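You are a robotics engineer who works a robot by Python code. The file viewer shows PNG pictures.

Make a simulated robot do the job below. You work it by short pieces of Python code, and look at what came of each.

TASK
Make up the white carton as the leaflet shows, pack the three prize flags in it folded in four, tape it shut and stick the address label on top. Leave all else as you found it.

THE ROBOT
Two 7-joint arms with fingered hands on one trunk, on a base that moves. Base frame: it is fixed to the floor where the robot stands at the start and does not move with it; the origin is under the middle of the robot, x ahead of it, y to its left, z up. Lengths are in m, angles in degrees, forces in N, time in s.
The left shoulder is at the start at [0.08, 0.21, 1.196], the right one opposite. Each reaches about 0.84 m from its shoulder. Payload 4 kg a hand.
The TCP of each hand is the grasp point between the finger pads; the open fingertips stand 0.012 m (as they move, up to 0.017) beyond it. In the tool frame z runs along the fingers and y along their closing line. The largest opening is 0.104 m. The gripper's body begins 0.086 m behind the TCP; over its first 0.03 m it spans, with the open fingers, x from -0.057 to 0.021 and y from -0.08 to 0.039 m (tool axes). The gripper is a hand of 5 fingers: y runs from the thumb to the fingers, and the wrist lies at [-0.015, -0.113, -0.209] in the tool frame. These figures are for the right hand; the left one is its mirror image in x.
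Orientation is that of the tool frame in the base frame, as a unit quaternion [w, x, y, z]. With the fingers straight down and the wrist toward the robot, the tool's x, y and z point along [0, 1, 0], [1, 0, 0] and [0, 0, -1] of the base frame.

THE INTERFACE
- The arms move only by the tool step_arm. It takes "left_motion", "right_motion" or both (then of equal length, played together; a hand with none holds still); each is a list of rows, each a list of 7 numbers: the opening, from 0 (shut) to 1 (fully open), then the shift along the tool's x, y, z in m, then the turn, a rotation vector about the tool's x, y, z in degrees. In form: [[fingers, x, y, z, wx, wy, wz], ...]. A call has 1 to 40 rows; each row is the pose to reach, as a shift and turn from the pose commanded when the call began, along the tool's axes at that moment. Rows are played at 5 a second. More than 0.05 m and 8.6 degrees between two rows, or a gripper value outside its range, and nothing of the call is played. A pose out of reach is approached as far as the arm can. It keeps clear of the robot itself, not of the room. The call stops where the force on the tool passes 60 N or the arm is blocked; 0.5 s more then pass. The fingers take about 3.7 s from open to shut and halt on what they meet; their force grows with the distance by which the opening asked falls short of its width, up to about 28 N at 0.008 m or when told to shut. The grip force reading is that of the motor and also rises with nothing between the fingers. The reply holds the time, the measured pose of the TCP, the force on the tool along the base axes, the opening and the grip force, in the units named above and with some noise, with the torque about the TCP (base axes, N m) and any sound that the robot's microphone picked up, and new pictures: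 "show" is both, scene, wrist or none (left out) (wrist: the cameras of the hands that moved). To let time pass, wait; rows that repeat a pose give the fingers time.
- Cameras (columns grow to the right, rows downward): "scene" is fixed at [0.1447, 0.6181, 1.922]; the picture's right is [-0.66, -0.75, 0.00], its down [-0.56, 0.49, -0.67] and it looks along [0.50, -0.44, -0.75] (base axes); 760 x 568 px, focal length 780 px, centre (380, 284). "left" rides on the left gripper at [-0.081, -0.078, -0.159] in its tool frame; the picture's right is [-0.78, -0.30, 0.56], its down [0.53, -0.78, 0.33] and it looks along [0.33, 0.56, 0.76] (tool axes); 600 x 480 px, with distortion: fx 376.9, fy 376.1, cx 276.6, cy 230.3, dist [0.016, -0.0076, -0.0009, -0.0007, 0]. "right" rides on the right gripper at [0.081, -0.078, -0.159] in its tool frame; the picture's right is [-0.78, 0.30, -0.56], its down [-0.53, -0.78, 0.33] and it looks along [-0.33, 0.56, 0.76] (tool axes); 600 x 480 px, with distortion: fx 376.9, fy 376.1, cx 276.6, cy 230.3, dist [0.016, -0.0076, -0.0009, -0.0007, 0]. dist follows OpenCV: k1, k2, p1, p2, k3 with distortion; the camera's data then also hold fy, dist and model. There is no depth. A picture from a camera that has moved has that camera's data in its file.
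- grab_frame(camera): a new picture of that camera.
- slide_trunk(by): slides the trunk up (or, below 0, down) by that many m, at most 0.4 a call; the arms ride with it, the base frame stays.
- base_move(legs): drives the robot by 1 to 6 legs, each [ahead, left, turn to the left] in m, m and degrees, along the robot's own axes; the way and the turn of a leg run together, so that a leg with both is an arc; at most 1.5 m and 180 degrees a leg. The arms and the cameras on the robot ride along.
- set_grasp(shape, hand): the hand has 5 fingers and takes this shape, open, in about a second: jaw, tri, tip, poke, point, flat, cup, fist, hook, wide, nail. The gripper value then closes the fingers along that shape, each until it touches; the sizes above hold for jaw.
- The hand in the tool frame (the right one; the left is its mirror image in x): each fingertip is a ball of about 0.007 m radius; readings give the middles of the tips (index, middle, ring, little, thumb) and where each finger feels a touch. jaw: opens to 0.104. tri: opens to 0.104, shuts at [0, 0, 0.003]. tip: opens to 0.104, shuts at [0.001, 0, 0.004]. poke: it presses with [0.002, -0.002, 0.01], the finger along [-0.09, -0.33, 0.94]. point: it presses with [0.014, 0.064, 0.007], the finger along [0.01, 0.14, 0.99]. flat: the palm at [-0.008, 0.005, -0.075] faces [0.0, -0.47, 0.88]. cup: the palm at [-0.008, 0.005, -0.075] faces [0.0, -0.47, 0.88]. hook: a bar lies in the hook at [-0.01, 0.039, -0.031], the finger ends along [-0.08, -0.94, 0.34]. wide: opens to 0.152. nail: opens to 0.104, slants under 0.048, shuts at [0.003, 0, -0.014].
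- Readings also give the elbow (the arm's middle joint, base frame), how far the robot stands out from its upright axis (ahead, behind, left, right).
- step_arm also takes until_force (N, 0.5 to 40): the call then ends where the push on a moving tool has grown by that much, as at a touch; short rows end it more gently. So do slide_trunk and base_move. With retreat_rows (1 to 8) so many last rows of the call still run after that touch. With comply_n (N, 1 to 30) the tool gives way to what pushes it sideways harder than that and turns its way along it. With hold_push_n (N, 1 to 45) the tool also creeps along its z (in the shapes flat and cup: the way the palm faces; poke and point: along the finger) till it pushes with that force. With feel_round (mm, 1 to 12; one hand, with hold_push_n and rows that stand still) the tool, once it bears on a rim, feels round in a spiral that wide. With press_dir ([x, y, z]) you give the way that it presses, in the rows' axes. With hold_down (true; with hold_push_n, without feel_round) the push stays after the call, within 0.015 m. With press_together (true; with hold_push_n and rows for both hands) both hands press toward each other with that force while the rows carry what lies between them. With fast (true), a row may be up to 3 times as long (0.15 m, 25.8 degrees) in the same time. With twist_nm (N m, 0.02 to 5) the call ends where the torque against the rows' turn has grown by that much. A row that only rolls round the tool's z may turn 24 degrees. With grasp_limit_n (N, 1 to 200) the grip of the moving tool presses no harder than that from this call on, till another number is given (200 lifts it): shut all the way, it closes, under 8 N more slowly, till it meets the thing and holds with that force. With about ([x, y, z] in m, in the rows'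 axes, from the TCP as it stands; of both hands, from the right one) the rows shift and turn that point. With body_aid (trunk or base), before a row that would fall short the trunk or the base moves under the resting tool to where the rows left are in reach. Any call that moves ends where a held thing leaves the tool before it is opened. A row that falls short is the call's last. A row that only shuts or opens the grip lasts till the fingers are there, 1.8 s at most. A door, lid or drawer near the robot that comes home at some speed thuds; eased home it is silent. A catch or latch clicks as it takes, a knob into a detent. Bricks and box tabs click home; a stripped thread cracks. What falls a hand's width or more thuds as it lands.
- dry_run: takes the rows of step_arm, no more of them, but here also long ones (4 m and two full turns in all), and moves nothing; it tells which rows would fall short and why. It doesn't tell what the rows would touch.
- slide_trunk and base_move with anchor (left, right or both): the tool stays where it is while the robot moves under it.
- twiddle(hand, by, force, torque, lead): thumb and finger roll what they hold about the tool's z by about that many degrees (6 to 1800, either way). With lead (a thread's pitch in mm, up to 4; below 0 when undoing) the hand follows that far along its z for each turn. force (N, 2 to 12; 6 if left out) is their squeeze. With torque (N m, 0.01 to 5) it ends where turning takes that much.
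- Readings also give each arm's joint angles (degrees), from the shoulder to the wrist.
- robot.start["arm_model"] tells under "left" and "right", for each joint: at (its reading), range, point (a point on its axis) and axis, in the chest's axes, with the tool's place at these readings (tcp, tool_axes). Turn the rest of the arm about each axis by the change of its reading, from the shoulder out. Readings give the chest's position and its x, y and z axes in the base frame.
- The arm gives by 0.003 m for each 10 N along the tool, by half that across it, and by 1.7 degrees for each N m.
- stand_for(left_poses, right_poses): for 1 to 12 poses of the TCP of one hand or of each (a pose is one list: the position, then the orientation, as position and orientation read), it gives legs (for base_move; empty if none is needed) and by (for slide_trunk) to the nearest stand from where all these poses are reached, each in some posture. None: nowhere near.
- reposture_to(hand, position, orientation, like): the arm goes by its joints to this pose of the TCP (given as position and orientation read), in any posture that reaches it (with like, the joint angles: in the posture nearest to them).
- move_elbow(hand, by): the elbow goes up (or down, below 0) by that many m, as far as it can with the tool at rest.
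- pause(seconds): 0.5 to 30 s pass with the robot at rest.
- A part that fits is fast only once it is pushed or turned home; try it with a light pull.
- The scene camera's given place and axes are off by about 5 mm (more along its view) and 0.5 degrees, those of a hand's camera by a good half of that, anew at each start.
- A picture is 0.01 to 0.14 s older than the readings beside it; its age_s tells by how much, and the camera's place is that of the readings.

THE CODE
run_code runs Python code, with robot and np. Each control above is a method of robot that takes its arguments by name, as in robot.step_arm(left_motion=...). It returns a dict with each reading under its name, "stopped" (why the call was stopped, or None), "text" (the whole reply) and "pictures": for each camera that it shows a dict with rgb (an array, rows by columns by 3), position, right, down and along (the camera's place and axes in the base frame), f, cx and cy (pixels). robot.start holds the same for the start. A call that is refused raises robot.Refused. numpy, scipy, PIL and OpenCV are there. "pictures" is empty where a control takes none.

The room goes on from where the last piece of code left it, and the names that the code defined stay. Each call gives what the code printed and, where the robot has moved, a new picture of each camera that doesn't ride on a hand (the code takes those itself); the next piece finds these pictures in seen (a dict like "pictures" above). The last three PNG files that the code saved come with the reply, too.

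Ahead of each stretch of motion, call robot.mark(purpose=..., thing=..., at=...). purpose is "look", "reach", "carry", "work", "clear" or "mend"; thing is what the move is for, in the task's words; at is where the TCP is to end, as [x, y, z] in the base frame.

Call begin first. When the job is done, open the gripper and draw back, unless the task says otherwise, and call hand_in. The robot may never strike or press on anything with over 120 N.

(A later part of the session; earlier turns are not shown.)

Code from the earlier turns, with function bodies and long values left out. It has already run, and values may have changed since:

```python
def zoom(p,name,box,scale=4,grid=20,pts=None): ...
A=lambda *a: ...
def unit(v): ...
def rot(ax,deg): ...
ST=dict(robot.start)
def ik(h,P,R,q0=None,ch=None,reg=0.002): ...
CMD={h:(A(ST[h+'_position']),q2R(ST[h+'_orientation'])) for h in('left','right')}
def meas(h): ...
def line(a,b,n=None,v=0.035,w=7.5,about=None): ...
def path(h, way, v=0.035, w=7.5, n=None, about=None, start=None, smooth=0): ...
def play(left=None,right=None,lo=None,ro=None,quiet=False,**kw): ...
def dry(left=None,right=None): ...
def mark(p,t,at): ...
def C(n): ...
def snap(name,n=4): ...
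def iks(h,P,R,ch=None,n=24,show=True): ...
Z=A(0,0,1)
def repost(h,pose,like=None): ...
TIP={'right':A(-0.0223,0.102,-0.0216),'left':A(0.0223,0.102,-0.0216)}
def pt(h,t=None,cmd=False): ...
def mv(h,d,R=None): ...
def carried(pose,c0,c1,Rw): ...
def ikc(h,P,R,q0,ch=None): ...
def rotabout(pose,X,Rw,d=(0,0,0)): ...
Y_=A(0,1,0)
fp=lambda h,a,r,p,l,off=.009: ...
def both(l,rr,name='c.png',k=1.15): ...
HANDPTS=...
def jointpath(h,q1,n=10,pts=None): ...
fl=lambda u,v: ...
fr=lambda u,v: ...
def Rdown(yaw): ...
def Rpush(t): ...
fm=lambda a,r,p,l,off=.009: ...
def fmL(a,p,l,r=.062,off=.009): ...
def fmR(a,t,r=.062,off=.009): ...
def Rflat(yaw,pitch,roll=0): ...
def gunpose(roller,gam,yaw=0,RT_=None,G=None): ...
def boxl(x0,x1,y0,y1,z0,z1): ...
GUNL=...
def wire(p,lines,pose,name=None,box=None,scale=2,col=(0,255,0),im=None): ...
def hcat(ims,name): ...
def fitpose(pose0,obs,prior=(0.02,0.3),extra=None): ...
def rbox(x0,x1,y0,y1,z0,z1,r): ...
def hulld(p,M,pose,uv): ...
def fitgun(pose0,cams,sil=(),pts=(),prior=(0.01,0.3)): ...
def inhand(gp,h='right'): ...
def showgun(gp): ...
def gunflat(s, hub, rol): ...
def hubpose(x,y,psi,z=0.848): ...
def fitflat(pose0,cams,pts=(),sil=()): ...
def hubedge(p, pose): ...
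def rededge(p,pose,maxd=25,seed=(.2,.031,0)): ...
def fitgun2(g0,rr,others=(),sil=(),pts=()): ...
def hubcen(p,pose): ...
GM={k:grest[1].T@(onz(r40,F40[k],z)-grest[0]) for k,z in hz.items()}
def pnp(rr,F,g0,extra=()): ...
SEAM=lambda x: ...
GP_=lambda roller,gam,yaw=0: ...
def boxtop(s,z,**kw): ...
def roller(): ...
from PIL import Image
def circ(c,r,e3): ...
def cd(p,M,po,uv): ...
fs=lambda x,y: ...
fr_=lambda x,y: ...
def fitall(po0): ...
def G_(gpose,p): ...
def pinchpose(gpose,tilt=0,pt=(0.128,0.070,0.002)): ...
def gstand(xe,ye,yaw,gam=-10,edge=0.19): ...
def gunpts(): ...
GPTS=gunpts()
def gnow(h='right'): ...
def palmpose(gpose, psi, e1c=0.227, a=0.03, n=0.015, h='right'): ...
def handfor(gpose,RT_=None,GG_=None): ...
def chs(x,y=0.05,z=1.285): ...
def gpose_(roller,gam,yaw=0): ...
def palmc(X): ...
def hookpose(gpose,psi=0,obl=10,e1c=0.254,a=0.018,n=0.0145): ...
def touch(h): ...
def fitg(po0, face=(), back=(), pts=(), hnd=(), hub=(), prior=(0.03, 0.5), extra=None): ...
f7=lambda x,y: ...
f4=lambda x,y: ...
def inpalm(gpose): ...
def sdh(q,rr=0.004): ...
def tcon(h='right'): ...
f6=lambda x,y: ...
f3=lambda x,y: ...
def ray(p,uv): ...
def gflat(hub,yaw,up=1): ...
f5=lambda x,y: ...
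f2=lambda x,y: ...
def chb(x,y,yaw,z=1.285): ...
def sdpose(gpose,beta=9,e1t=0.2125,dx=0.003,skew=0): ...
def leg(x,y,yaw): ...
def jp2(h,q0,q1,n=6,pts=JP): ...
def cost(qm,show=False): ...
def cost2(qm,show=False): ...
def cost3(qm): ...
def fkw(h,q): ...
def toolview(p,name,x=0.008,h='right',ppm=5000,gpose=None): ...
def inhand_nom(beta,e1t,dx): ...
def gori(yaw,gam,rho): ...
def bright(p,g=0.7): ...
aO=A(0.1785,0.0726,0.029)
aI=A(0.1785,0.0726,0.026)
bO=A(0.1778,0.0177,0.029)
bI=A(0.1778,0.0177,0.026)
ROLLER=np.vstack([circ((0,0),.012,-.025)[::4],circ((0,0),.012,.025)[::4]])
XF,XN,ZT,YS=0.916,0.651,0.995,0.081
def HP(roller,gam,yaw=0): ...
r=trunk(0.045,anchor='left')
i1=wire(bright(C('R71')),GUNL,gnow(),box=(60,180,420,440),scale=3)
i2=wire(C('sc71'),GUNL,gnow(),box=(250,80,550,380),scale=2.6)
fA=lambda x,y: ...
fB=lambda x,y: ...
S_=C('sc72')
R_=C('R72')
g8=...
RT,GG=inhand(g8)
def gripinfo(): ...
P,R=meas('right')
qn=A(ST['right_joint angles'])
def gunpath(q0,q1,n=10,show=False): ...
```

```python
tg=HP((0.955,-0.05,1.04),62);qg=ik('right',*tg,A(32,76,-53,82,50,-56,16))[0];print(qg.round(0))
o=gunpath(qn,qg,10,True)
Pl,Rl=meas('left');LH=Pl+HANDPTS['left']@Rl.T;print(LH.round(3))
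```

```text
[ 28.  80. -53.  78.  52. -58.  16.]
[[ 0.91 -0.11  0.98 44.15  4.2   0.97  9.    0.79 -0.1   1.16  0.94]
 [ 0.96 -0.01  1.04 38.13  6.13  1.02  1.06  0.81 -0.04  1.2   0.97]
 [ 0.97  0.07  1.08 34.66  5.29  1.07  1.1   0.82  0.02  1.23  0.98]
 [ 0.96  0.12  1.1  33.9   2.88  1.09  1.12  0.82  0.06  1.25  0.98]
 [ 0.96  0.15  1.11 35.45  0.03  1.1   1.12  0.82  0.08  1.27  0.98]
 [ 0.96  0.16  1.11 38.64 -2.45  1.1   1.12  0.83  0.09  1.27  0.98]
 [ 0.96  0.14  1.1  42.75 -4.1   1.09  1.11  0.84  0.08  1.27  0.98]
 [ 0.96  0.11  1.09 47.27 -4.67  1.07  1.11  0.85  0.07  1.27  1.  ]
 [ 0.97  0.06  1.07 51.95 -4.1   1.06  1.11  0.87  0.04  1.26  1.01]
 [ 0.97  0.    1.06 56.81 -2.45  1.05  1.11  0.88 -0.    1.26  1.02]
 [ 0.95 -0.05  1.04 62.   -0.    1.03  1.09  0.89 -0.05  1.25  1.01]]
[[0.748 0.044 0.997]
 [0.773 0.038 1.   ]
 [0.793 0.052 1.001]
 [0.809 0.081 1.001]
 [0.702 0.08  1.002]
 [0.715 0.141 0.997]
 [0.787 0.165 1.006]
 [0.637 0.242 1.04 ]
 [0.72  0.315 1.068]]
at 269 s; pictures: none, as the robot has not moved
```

```python
tg=HP((0.96,0.06,1.05),65);qg=ik('right',*tg,A(18,80,-50,80,40,-68,25))[0];print(qg.round(0))
o=gunpath(qn,qg,10,True)
assert np.abs(o[:,4]).max()<12 and o[:,6].min()>1.04 and o[:,10].max()<1.06
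mark('carry','tape gun',tg[0])
r=repost('right',tg,qg)
snap('R73',6);snap('sc73',6)
i1=wire(bright(C('R73')),GUNL,gnow(),box=(60,180,420,440),scale=3);i2=wire(C('sc73'),GUNL,gnow(),box=(200,30,500,330),scale=2.6)
hcat([i1,i2],'a.png');print(gnow()[0],ST['right_fingertips'])
```

```text
[ 11.  83. -50.  75.  40. -68.  26.]
[[ 0.91 -0.11  0.98 44.15  4.2   0.97  9.    0.79 -0.1   1.16  0.94]
 [ 0.96  0.01  1.04 37.87  5.9   1.03  1.07  0.81 -0.02  1.2   0.97]
 [ 0.96  0.11  1.08 34.87  4.45  1.07  1.1   0.82  0.05  1.24  0.98]
 [ 0.95  0.18  1.1  35.15  1.46  1.09  1.1   0.82  0.1   1.26  0.97]
 [ 0.94  0.22  1.1  37.95 -1.75  1.09  1.09  0.82  0.14  1.27  0.96]
 [ 0.94  0.23  1.1  42.21 -4.35  1.08  1.08  0.82  0.16  1.27  0.96]
 [ 0.94  0.22  1.09 46.96 -5.93  1.07  1.07  0.83  0.16  1.27  0.97]
 [ 0.95  0.19  1.08 51.59 -6.3   1.06  1.07  0.85  0.15  1.27  0.99]
 [ 0.96  0.15  1.07 55.98 -5.34  1.06  1.1   0.87  0.13  1.27  1.01]
 [ 0.97  0.1   1.06 60.35 -3.11  1.05  1.12  0.89  0.1   1.27  1.02]
 [ 0.96  0.06  1.05 65.   -0.    1.04  1.13  0.9   0.06  1.26  1.02]]
Traceback (most recent call last):
  File "code149", line 6, in <module>
    r=repost('right',tg,qg)
  File "code11", line 5, in repost
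    r=upd(robot.reposture_to(**kw));CMD[h]=pose;brief(r,[h])
          ~~~~~~~~~~~~~~~~~~^^^^^^
Refused: it found no way there; nothing moved
at 269 s; pictures: scene
```

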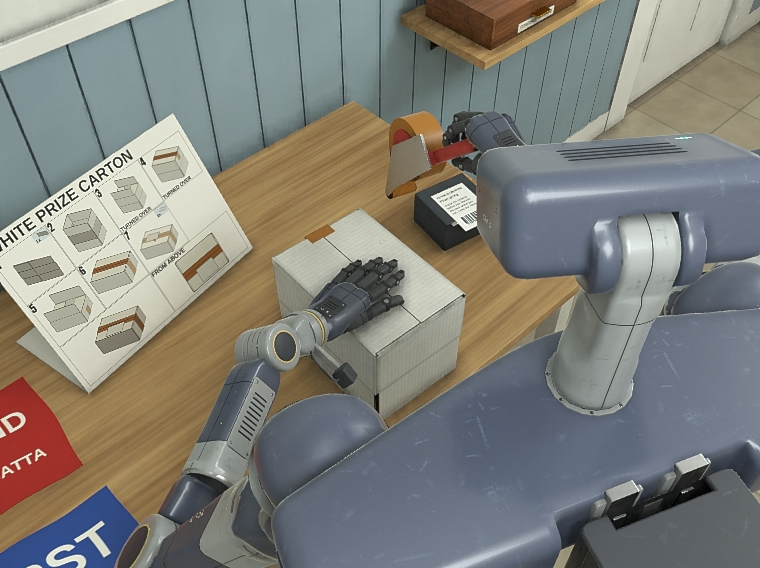

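```python
done=False
for rol,gam,q0_ in[((0.955,-0.05,1.04),62,A(28,80,-53,78,52,-58,16)),((0.955,-0.05,1.04),62,A(14,63,-22,82,34,-70,-2)),((0.94,-0.08,1.03),45,A(53,67,-69,102,39,-34,26)),((0.94,-0.08,1.03),45,A(25,42,-23,102,38,-56,-11))]:
    tg=HP(rol,gam);qg=ik('right',*tg,q0_)[0];o=gunpath(qn,qg)
    ok=np.abs(o[:,4]).max()<17 and o[:,6].min()>1.015 and o[:,10].max()<1.06
    print(qg.round(0),ok)
    if not ok: continue
    try:
        r=repost('right',tg,qg);done=True;break
    except robot.Refused as e: print('refused',e)
if done:
    snap('R73',6);snap('sc73',6)
    i1=wire(bright(C('R73')),GUNL,gnow(),box=(60,180,420,440),scale=3);i2=wire(C('sc73'),GUNL,gnow(),box=(200,30,500,330),scale=2.6)
    hcat([i1,i2],'a.png');print(gnow()[0],ST['right_fingertips'])
```

```text
[ 28.  80. -53.  78.  52. -58.  16.] True
refused it found no way there; nothing moved
[ 12.  68. -23.  78.  33. -72.  -1.] True
refused it found no way there; nothing moved
[ 53.  67. -69. 102.  39. -34.  26.] True
refused it found no way there; nothing moved
[ 25.  42. -23. 102.  38. -56. -11.] True
refused it found no way there; nothing moved
at 269 s; pictures: scene
```

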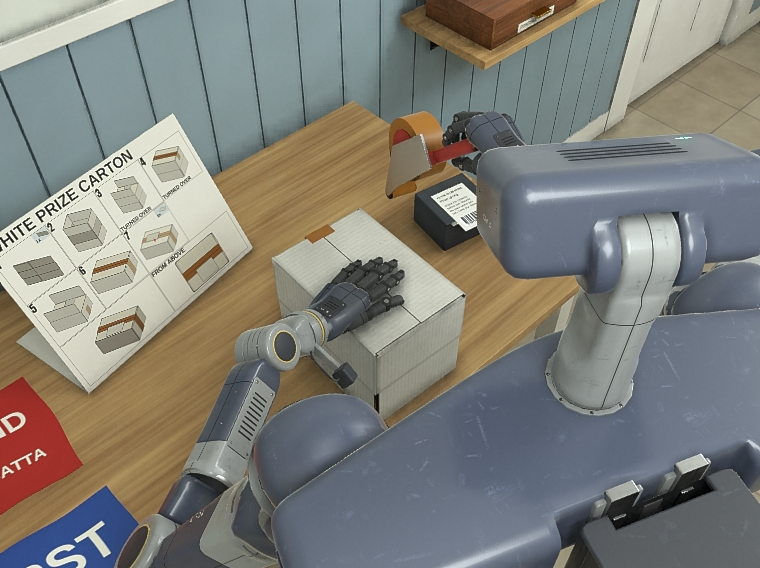

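```python
tg=HP((0.96,0.06,1.05),65);qg=ik('right',*tg,A(18,80,-50,80,40,-68,25))[0]
ps=[fkw('right',qn+(qg-qn)*s) for s in np.linspace(0,1,21)[1:]]
ps=path('right',ps[1::2])
print(len(ps));print(dry(right=ps)['text'][:500])
ps_f=path('right',[tg,HP((XF+0.03,YS,0.945),88)]);print(dry(right=ps_f)['text'][:600])
```

```text
15
every row is in reach
right fingertips at the last pose, as now bent (base frame): [[0.913, 0.067, 1.263], [0.914, 0.051, 1.264], [0.912, 0.034, 1.265], [0.909, 0.018, 1.277], [0.885, 0.06, 1.251]]
every row is in reach
right fingertips at the last pose, as now bent (base frame): [[0.913, 0.067, 1.263], [0.914, 0.051, 1.264], [0.912, 0.034, 1.265], [0.909, 0.018, 1.277], [0.885, 0.06, 1.251]]
right hand would fall short: row 1, 2, 3, 4, 5, 6, 7, 8, 9, 10 (row 1: the arm would meet the robot's body; short by 0.035 m and 4.0 degrees; another posture of the arm reaches the last pose; with body_aid the robot looks for a place from which the rows are in reach)
right fingertips at the last pose, as now bent (base frame): [[0.986, 0.088, 1.16], [0.987, 0.072, 1.16], [0.985, 0.055, 1.162], [0.987, 0.039, 1.174], [0.956, 0.081, 1.159]]
right hand would fall short: row 1, 2, 3, 4, 5, 6, 7, 8, 9, 10 (row 1: the arm would meet the robot's body; short by 0.035 m and 4.0 degrees; another posture of the arm reaches the last pose; with body_aid the robot looks for a place from which the rows are in reach)
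right fingertips at the last pose, as now bent (base frame): [[0.986, 0.088, 1.16], [0.987, 0.072, 1.16], [0.985, 0.055, 1.162], [0.987, 0.039, 1.174], [0.956, 0.081, 1.159]]
at 269 s; pictures: scene
```

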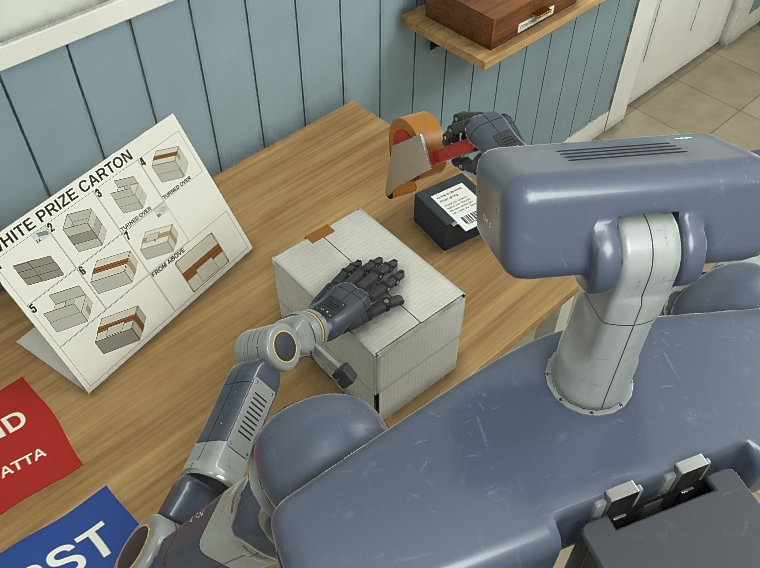

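```python
fkp=[fkw('right',qn+(qg-qn)*s) for s in np.linspace(0,1,21)[1:]]
W1=HP((XF+0.035,YS,0.955),88)
ps=path('right',fkp[:-2]+[W1],v=0.03,w=6,smooth=0.6)
more=path('right',[HP((XF,YS,0.945),88),HP((XF,YS,0.995),88),HP((XF-0.01,YS,1.007),30)],start=W1,v=0.05,w=8.5)
t_=dry(right=ps+more)['text'];print(len(ps),len(more),t_[:300])
for P,R in ps[::2]+ps[-1:]:
    gg=(P+R@RT,R@GG);X=gg[0]+GPTS@gg[1].T;lo_=X[X[:,2]<1.01]
    print(gg[0].round(3),'xmin below top',lo_[:,0].min().round(3) if len(lo_) else None,'xmax',X[:,0].max().round(3))
```

```text
right hand would fall short: row 11 (row 11: the arm would meet the robot's body; short by 0.004 m and 2.0 degrees; another posture of the arm reaches the last pose; with body_aid the robot looks for a place from which the rows are in reach)
right fingertips at the last pose, as now bent (base frame): [[0.746, 0.088, 1.155], [0.746, 0.072, 1.156], [0.744, 0.055, 1.155], [0.734, 0.039, 1.164], [0.73, 0.081, 1.129]]
21 9 right hand would fall short: row 11 (row 11: the arm would meet the robot's body; short by 0.004 m and 2.0 degrees; another posture of the arm reaches the last pose; with body_aid the robot looks for a place from which the rows are in reach)
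right fingertips at the last pose, as now bent (base frame
[ 0.931 -0.075  0.998] xmin below top 0.917 xmax 0.955
[ 0.955 -0.     1.036] xmin below top None xmax 0.972
[0.964 0.078 1.07 ] xmin below top None xmax 0.98
[0.958 0.154 1.096] xmin below top None xmax 0.978
[0.941 0.218 1.105] xmin below top None xmax 0.964
[0.942 0.215 1.087] xmin below top None xmax 0.971
[0.958 0.165 1.074] xmin below top None xmax 1.001
[0.965 0.119 1.065] xmin below top None xmax 1.019
[0.963 0.095 1.033] xmin below top None xmax 1.034
[0.957 0.086 0.99 ] xmin below top 0.944 xmax 1.049
[0.951 0.081 0.955] xmin below top 0.94 xmax 1.061
[0.951 0.081 0.955] xmin below top 0.94 xmax 1.061
at 269 s; pictures: scene
```

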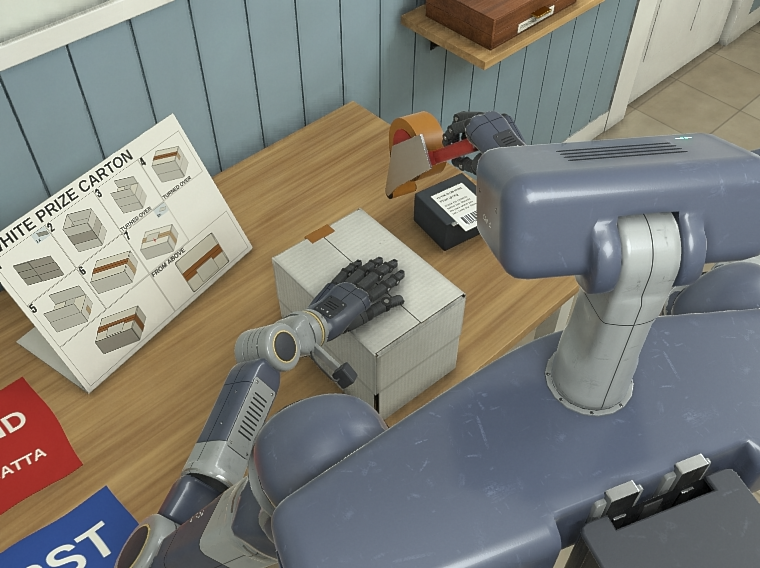

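```python
ps=path('right',fkp[:7],v=0.028,w=5)
print(len(ps),dry(right=ps)['text'][:120])
r=play(right=ps,ro=0)
print(ST['right_elbow'],ST['right_fingertips'])
```

```text
every row is in reach
right fingertips at the last pose, as now bent (base frame): [[0.82, 0.135, 1.27], [0.829, 0.122, 1.271], [0.836, 0.106, 1.271], [0.838, 0.088, 1.28], [0.808, 0.119, 1.246]]
10 every row is in reach
right fingertips at the last pose, as now bent (base frame): [[0.82, 0.135, 1.27], [0.829, 0.122, 
t 271.1 stopped: None
  r P [0.8158 0.1249 1.2634] err [0.  0.8 1.7] 0.4deg F [-1.5, -3.3, -5.3] T [-0.28, 0.21, 0.2] open 0.0125 gf 27.9 q [40, 94, -88, 98, 139, 2, -47]
  | left_touch: [-, -, -, -, [-0.0253, 0.0228, -0.0641]]
  | right_touch: [[0.006, 0.0079, 0.0044], [-0.0109, 0.0075, 0.0031], -, -, [0.0003, -0.0148, 0.0024]]
  | right joints allow a turn about the tool's z of: [10.0, -170.0]
  | stops so far: 1, the hardest at 62 N
[0.404, -0.224, 1.289] [[0.0058, 0.0115, 0.0036], [-0.01, 0.0124, 0.0031], [-0.0272, 0.0095, 0.0012], [-0.0434, 0.0112, -0.0124], [0.0007, -0.0195, 0.0021]]
at 271 s; pictures: scene
```

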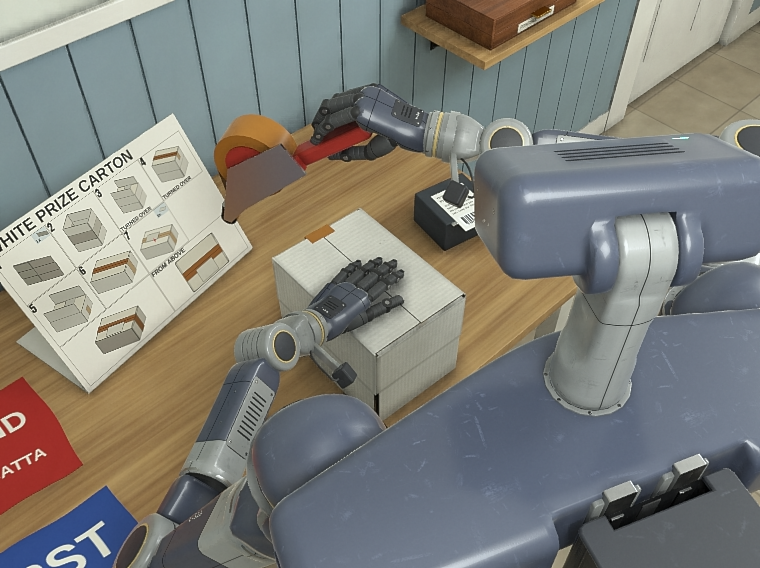

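```python
qn=A(ST['right_joint angles'])
tg=HP((0.962,0.081,1.04),70);qg=ik('right',*tg,A(8,78,-44,70,30,-72,24))[0];print(qg.round(0))
o=gunpath(qn,qg,6,True)
assert np.abs(o[:,4]).max()<14 and o[:,6].min()>1.04 and o[:,10].max()<1.06
r=repost('right',tg,qg)
snap('R73',6);snap('sc73',6)
i1=wire(bright(C('R73')),GUNL,gnow(),box=(60,180,420,440),scale=3);i2=wire(C('sc73'),GUNL,gnow(),box=(200,30,500,330),scale=2.6)
hcat([i1,i2],'a.png');print(gnow()[0],ST['right_fingertips'])
```

```text
[  2.  83. -42.  64.  36. -72.  20.]
[[ 0.94  0.21  1.11 36.53 -0.65  1.1   1.1   0.81  0.13  1.26  0.97]
 [ 0.94  0.25  1.12 38.22 -5.55  1.11  1.11  0.82  0.17  1.29  0.96]
 [ 0.94  0.25  1.12 42.74 -8.8   1.11  1.11  0.83  0.18  1.29  0.97]
 [ 0.96  0.22  1.11 48.44 -9.57  1.09  1.12  0.85  0.18  1.29  0.99]
 [ 0.98  0.18  1.09 54.72 -7.8   1.08  1.15  0.88  0.16  1.29  1.02]
 [ 0.98  0.13  1.07 61.83 -4.09  1.06  1.17  0.91  0.12  1.28  1.04]
 [ 0.96  0.08  1.04 70.    0.    1.03  1.16  0.92  0.08  1.25  1.04]]
t 273.8 stopped: None
  r P [0.9222 0.0812 1.2547] err [ 0.4  0.1 -0. ] 0.3deg F [-1.1, 0.3, -4.2] T [-0.28, 0.26, 0.03] open 0.0125 gf 28.3 q [7, 90, -57, 65, 47, -66, 28]
  | left_touch: [-, -, -, -, [-0.0258, 0.0031, -0.0646]]
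  | right_touch: [[0.0063, 0.008, 0.0044], [-0.0099, 0.0079, 0.0021], -, -, [-0.0004, -0.0144, 0.0031]]
  | stops so far: 1, the hardest at 62 N
[0.9622 0.0818 1.0399] [[0.0058, 0.0115, 0.0036], [-0.0104, 0.0125, 0.0026], [-0.0272, 0.0095, 0.0012], [-0.0434, 0.0112, -0.0124], [0.0007, -0.018, 0.0025]]
at 274 s; pictures: scene, a.png
```

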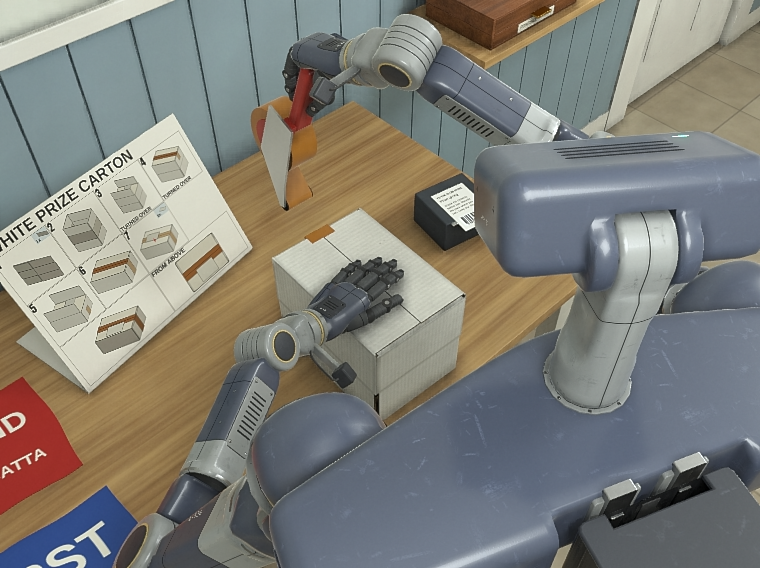

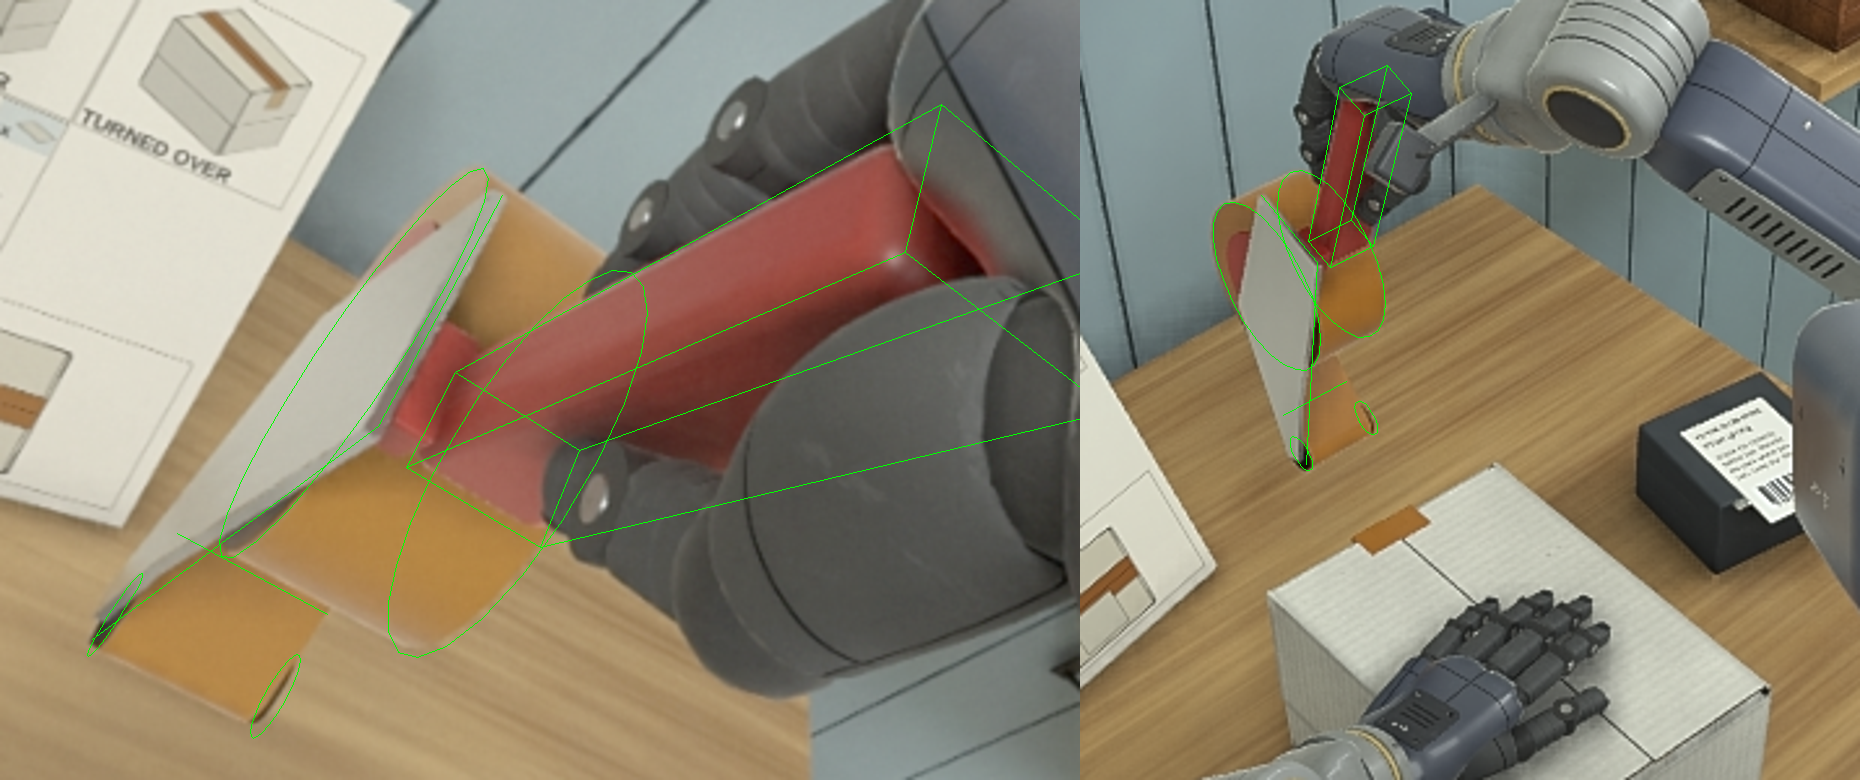

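```python
Rl=CMD['left'][1];thn=CMD['left'][0]+Rl@A(-0.025,0.004,-0.065)
fl_=Rl@A(0,.88,.47);axl=unit(np.cross(Z,fl_))
Lp=carried(CMD['left'],thn,thn+A(0,0,-0.0035),rot(axl,2.0))
print(pt('left'),Lp[0]+Lp[1]@TIP['left'] if isinstance(TIP,dict) else TIP)
ZS=0.944
W1=HP((XF+0.03,YS,ZS+0.012),87);W2=HP((XF+0.014,YS,ZS),88)
ps=path('right',[W1],v=0.03,w=6)+line(W1,W2,2)
print(dry(right=ps)['text'][:80])
mark('work','tape',W2[0])
r=play(left=line(CMD['left'],Lp,len(ps))+[Lp],right=ps+[W2],ro=0)
snap('R74',6);snap('sc74',6)
i1=wire(bright(C('R74')),GUNL,gnow(),box=(40,220,400,480),scale=3);i2=wire(C('sc74'),GUNL,gnow(),box=(230,100,420,290),scale=4.1)
hcat([i1,i2],'a.png');print(gnow()[0],ST['right_fingertips'])
```

```text
[0.7835 0.0453 1.0012] [0.7834 0.0446 0.9936]
every row is in reach
right fingertips at the last pose, as now bent (base frame): [[0.97, 0.088, 1.158], [0.972, 0.072, 1.158], [0.969, 0.055, 1.16], [0.971, 0.039, 1.172], [0.94, 0.081, 1.157]]
every row is in reach
right fingertips at the last pose, as now bent (base frame
t 275.8 stopped: None
  l P [0.7453 0.1213 0.935 ] err [0.4 0.2 4.8] 1.3deg F [-0.9, -4.5, 6.8] T [-0.37, -0.35, -0.02] open 0.096 gf 0.1 q [55, 41, -90, 94, 75, -35, -38]
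  r P [0.9584 0.0821 1.1614] err [0.2 1.  0.8] 0.2deg F [-0.5, -1.5, -3.8] T [0.01, 0.12, 0.16] open 0.0125 gf 28.2 q [-6, 91, -56, 32, 54, -67, 12]
  | left_touch: [[-0.0123, 0.0934, -0.0199], [0.0112, 0.1051, -0.0139], [0.0317, 0.0954, -0.0194], -, [-0.0245, 0.0034, -0.0646]]
  | right_touch: [[0.0065, 0.0086, 0.0044], [-0.0104, 0.008, 0.0028], -, -, [0.0009, -0.0133, 0.0028]]
  | left joints allow a turn about the tool's z of: [170.0, -180.0]
  | right joints allow a turn about the tool's z of: [50.0, -30.0]
  | stops so far: 1, the hardest at 62 N
[0.9299 0.0818 0.9448] [[0.0061, 0.0124, 0.0041], [-0.0094, 0.0128, 0.0044], [-0.0272, 0.0095, 0.0012], [-0.0434, 0.0112, -0.0124], [0.0007, -0.018, 0.0025]]
at 276 s; pictures: scene, a.png
```

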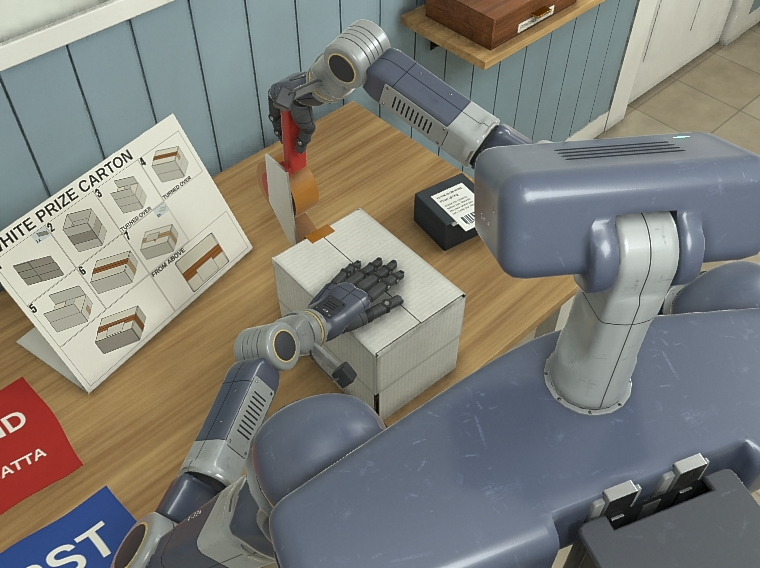

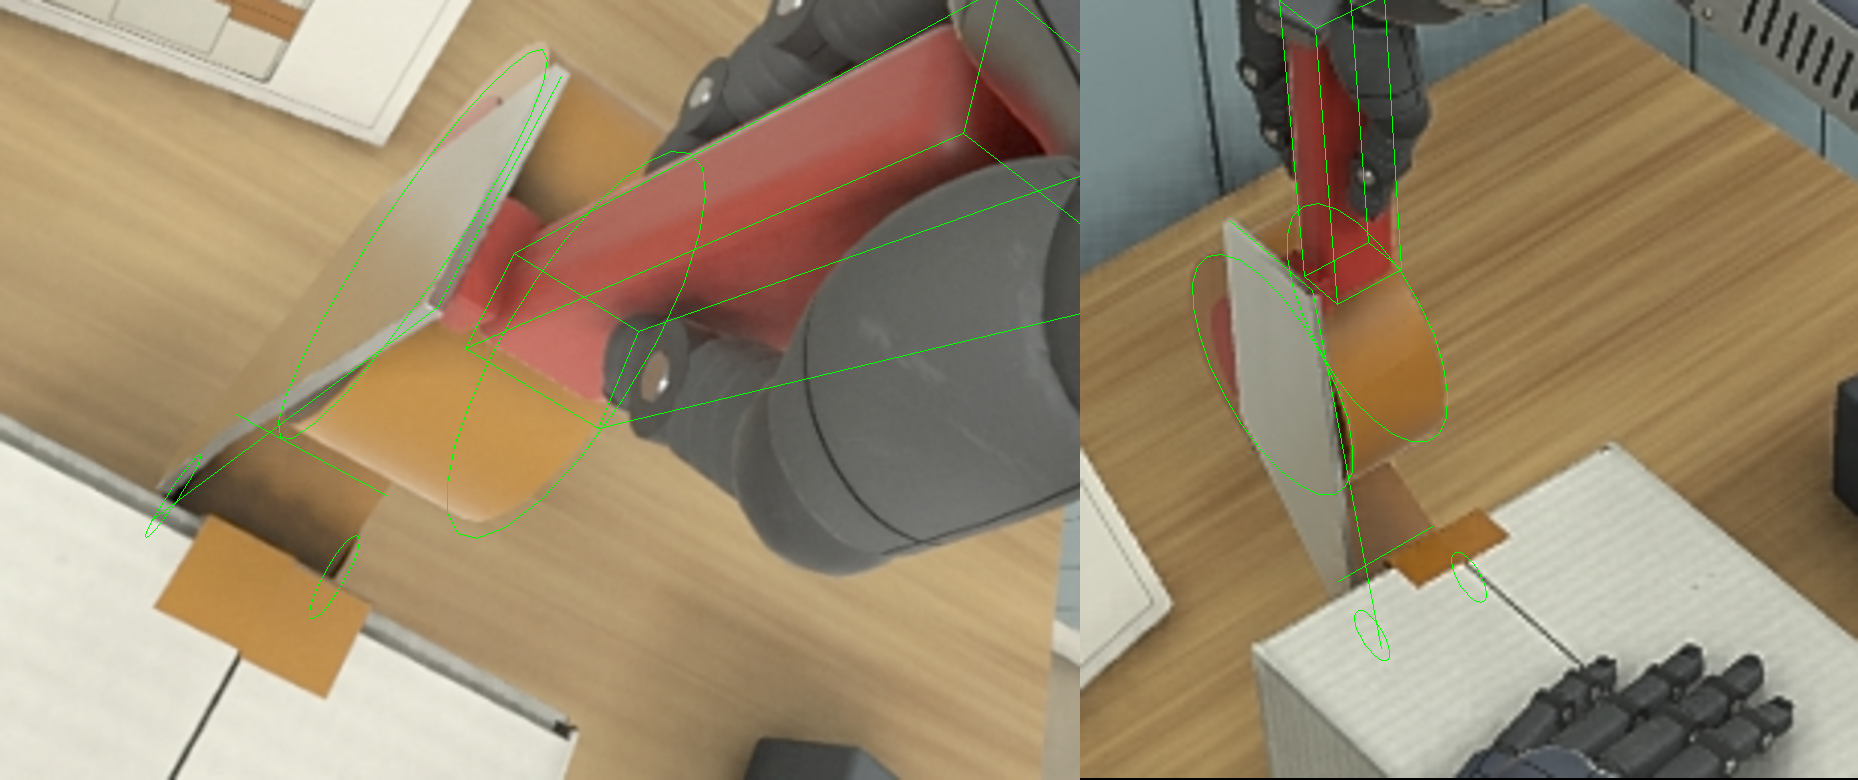

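```python
F0=A(ST['right_ft_force']);T0=A(ST['right_torque'])
Lp=mv('left',(0,0,-0.005))
W3=(CMD['right'][0]+A(-0.002,0,0),rot(Y_,7)@CMD['right'][1])
r=play(left=line(CMD['left'],Lp,4)+[Lp]*2,right=line(CMD['right'],W3,4)+[W3]*2,ro=0)
snap('R75',6);snap('sc75',6)
i1=wire(bright(C('R75')),GUNL,gnow(),box=(40,180,400,440),scale=3);i2=wire(C('sc75'),GUNL,gnow(),box=(230,100,420,290),scale=4.1)
hcat([i1,i2],'a.png');print(gnow()[0],ST['right_fingertips'])
```

```text
t 277.5 stopped: None
  l P [0.7444 0.1215 0.9331] err [-0.5  0.4  7.9] 1.1deg F [-1.7, -3.6, 11.9] T [-0.33, -0.09, 0.12] open 0.096 gf 0.0 q [55, 41, -90, 94, 74, -35, -37]
  r P [0.9587 0.083  1.1616] err [2.5 1.9 1. ] 0.7deg F [3.4, -0.5, -5.5] T [0.01, -0.2, 0.11] open 0.0128 gf 28.3 q [-14, 96, -55, 15, 57, -70, 4]
  | left_mean force: [-2.63, -3.27, 11.56]
  | left_touch: [[-0.0124, 0.0948, -0.0218], [0.0115, 0.1048, -0.0163], [0.0329, 0.0964, -0.0196], [0.0546, 0.0729, -0.0324], [-0.0237, 0.005, -0.0656]]
  | right_mean force: [3.33, -0.92, -5.51]
  | right_touch: [[0.0039, 0.0108, 0.0044], [-0.0095, 0.0103, 0.0033], -, -, [-0.0001, -0.0108, 0.0022]]
  | left joints allow a turn about the tool's z of: [170.0, -150.0]
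  | right joints allow a turn about the tool's z of: [30.0, -10.0]
  | stops so far: 1, the hardest at 62 N
[0.9071 0.0832 0.9493] [[0.0031, 0.0141, 0.0041], [-0.0109, 0.0149, 0.0041], [-0.0272, 0.0095, 0.0012], [-0.0434, 0.0112, -0.0124], [-0.0009, -0.0161, 0.0022]]
at 278 s; pictures: scene, a.png
```

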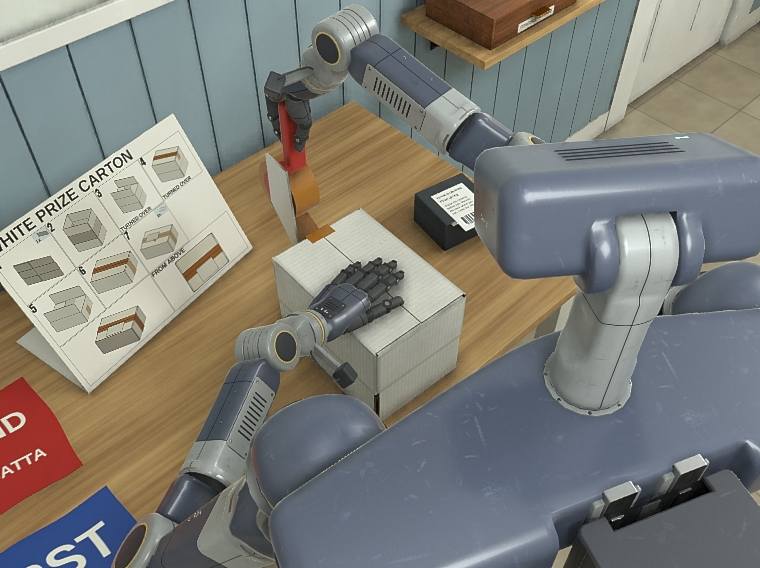

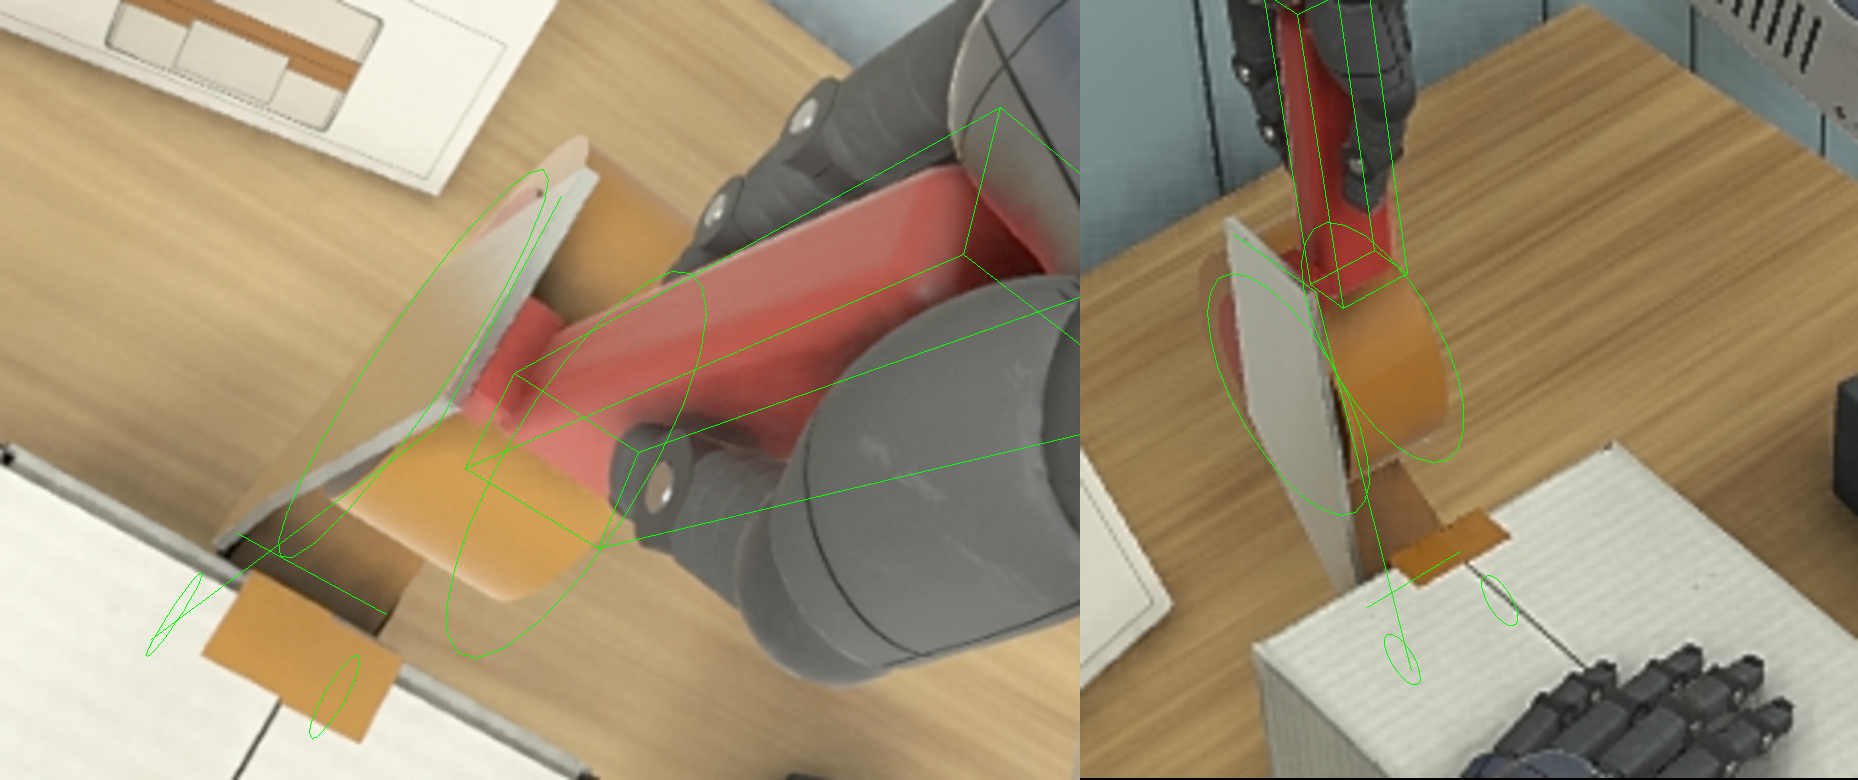

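```python
zoom(bright(C('R75'),0.9),'a.png',(80,200,300,420),5,20)
```

```text
at 278 s; pictures: a.png
```

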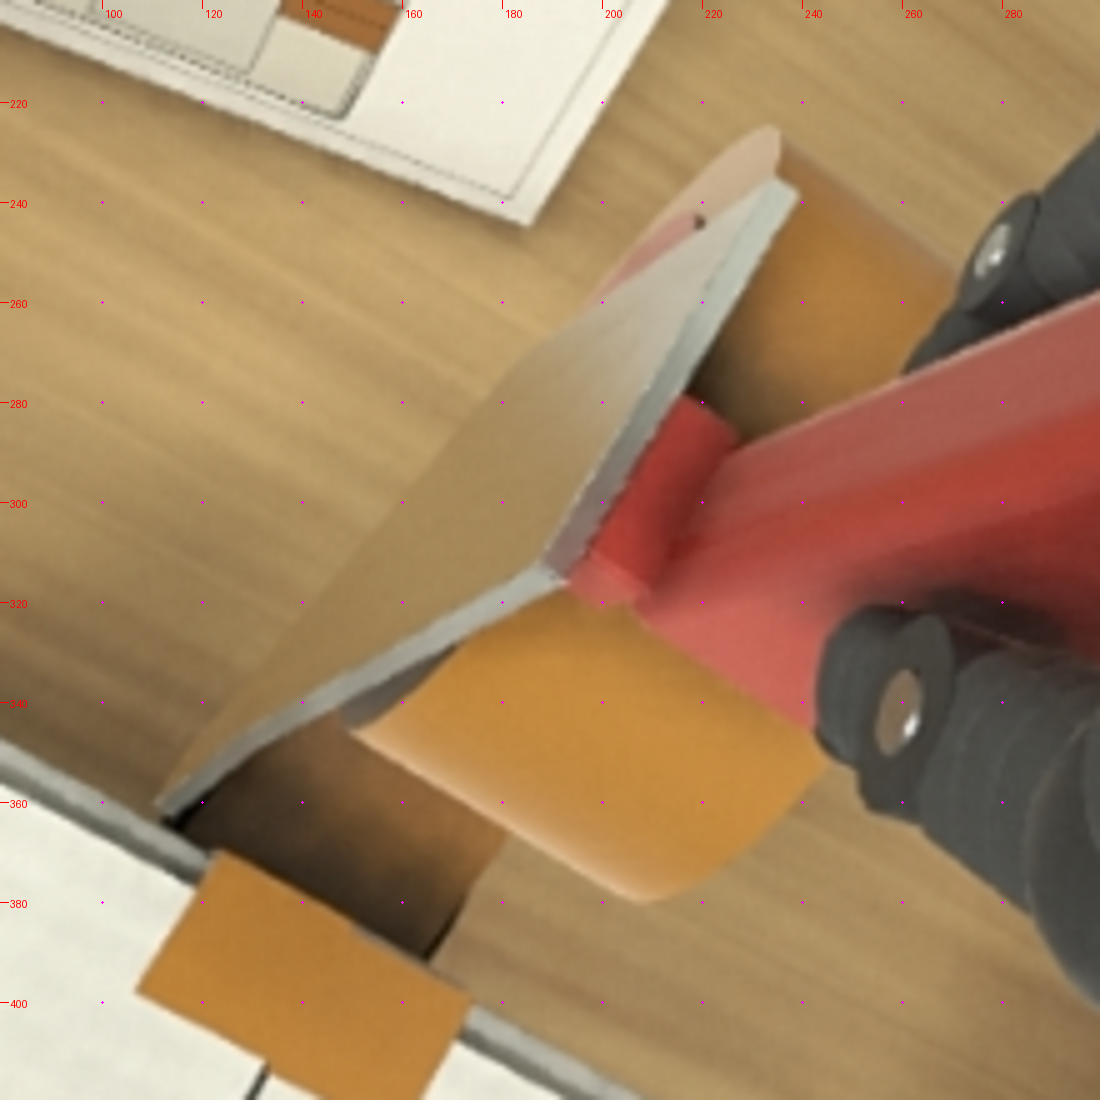

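```python
def refit(name,aO_,bO_,face=(),back=(),roller=(),f=lambda x,y:(80+x/5-.5,200+y/5-.5),tip=None):
    # in-hand pose from the hand camera, held at the pinch by the finger contacts
    global RT,GG
    p=C(name);P,R=meas('right');T=P+A([t for t in ST['right_touch'] if t is not None])@R.T;e1c=((T-gnow()[0])@gnow()[1])[:,0].mean()
    def ex(po):
        q=(T-po[0])@po[1];res=[(q[:,0].mean()-e1c)/0.003,q[:,2].mean()/0.003+0.4]
        if len(roller): res+=list(0.35*cd(p,ROLLER,po,[f(*x) for x in roller]))
        return res
    pts=[(p,f(*aO_),aO),(p,f(*bO_),bO)]
    g=fitg(gnow(),face=[(p,[f(*q) for q in face])] if face else (),back=[(p,[f(*q) for q in back])] if back else (),pts=pts,extra=ex)
    RT,GG=inhand(g);gripinfo();print('roller',g[0].round(4),'e1',g[1][:,0].round(3),'e3',g[1][:,2].round(3));return g
RTg,GGg=RT.copy(),GG.copy()
g9=refit('R75',(773,178),(540,563),face=[(772,125),(690,185),(600,283),(340,718)],back=[(650,902),(730,862),(820,772)],roller=[(445,935),(430,957)])
RTl,GGl=RT.copy(),GG.copy()
```

```text
res [-0.2 -0.1  0.  -0.2 -0.1  0.  -0.1  0.3 -0.  -0.2 -0.   0.2  0.2 -0.1 -0.1]
roller in tool [-0.0081 -0.019   0.2178] butt [ 0.0029 -0.0049 -0.0764] beta 3.4 skew 2.7 roll -5.3
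roller [0.9314 0.0807 0.9446] e1 [-0.021  0.011  1.   ] e3 [ 0.029  1.    -0.01 ]
at 278 s; pictures: none, as the robot has not moved
```

```python
def HPd(roller,gam,d=0,yaw=0):
    P,R=HP(roller,gam,yaw);return P,rot(rot(Z,yaw)@Y_,d)@R
XR=0.9305
a_=HPd((XR,YS,0.9446),84,3,-0.7);b_=HPd((XR,YS,0.966),82,3,-0.7)
ps=line(CMD['right'],a_,3)+line(a_,b_,4)
print(dry(right=ps)['text'][:80])
r=play(right=ps+[b_],ro=0)
print('left F',ST['left_ft_force'])
snap('R76',6);snap('sc76',6)
def look2(n,box=(230,100,420,290),rb=(40,180,400,440)):
    i1=wire(bright(C('R%d'%n),0.85),GUNL,gnow(),box=rb,scale=3);i2=wire(C('sc%d'%n),GUNL,gnow(),box=box,scale=780/(box[3]-box[1]))
    hcat([i1,i2],'a.png');print(gnow()[0],ST['right_fingertips'])
look2(76)
```

```text
every row is in reach
right fingertips at the last pose, as now bent (base frame): [[0.947, 0.086, 1.181], [0.948, 0.073, 1.181], [0.943, 0.056, 1.183], [0.946, 0.039, 1.195], [0.916, 0.08, 1.182]]
every row is in reach
right fingertips at the last pose, as now bent (base frame
t 279.6 stopped: None
  r P [0.9331 0.0826 1.1856] err [1.2 0.8 0.9] 1.3deg F [5.1, 0.7, -4.7] T [-0.18, -0.41, -0.16] open 0.0133 gf 27.8 q [-2, 92, -56, 40, 57, -73, 14]
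  | left_touch: [[-0.0124, 0.0944, -0.0204], [0.0097, 0.1039, -0.0153], [0.0327, 0.0947, -0.0197], -, [-0.0255, 0.0039, -0.066]]
  | right_touch: [[0.0019, 0.012, 0.0055], [-0.0106, 0.0109, 0.0043], -, -, [-0.0004, -0.011, 0.0019]]
  | right joints allow a turn about the tool's z of: [60.0, -40.0]
  | stops so far: 1, the hardest at 62 N
left F [-0.2, -4.4, 12.5]
[0.9253 0.0823 0.967 ] [[0.0032, 0.0165, 0.0036], [-0.0111, 0.0151, 0.0039], [-0.0272, 0.0095, 0.0012], [-0.0434, 0.0112, -0.0124], [-0.0005, -0.0144, 0.0022]]
at 280 s; pictures: scene, a.png
```

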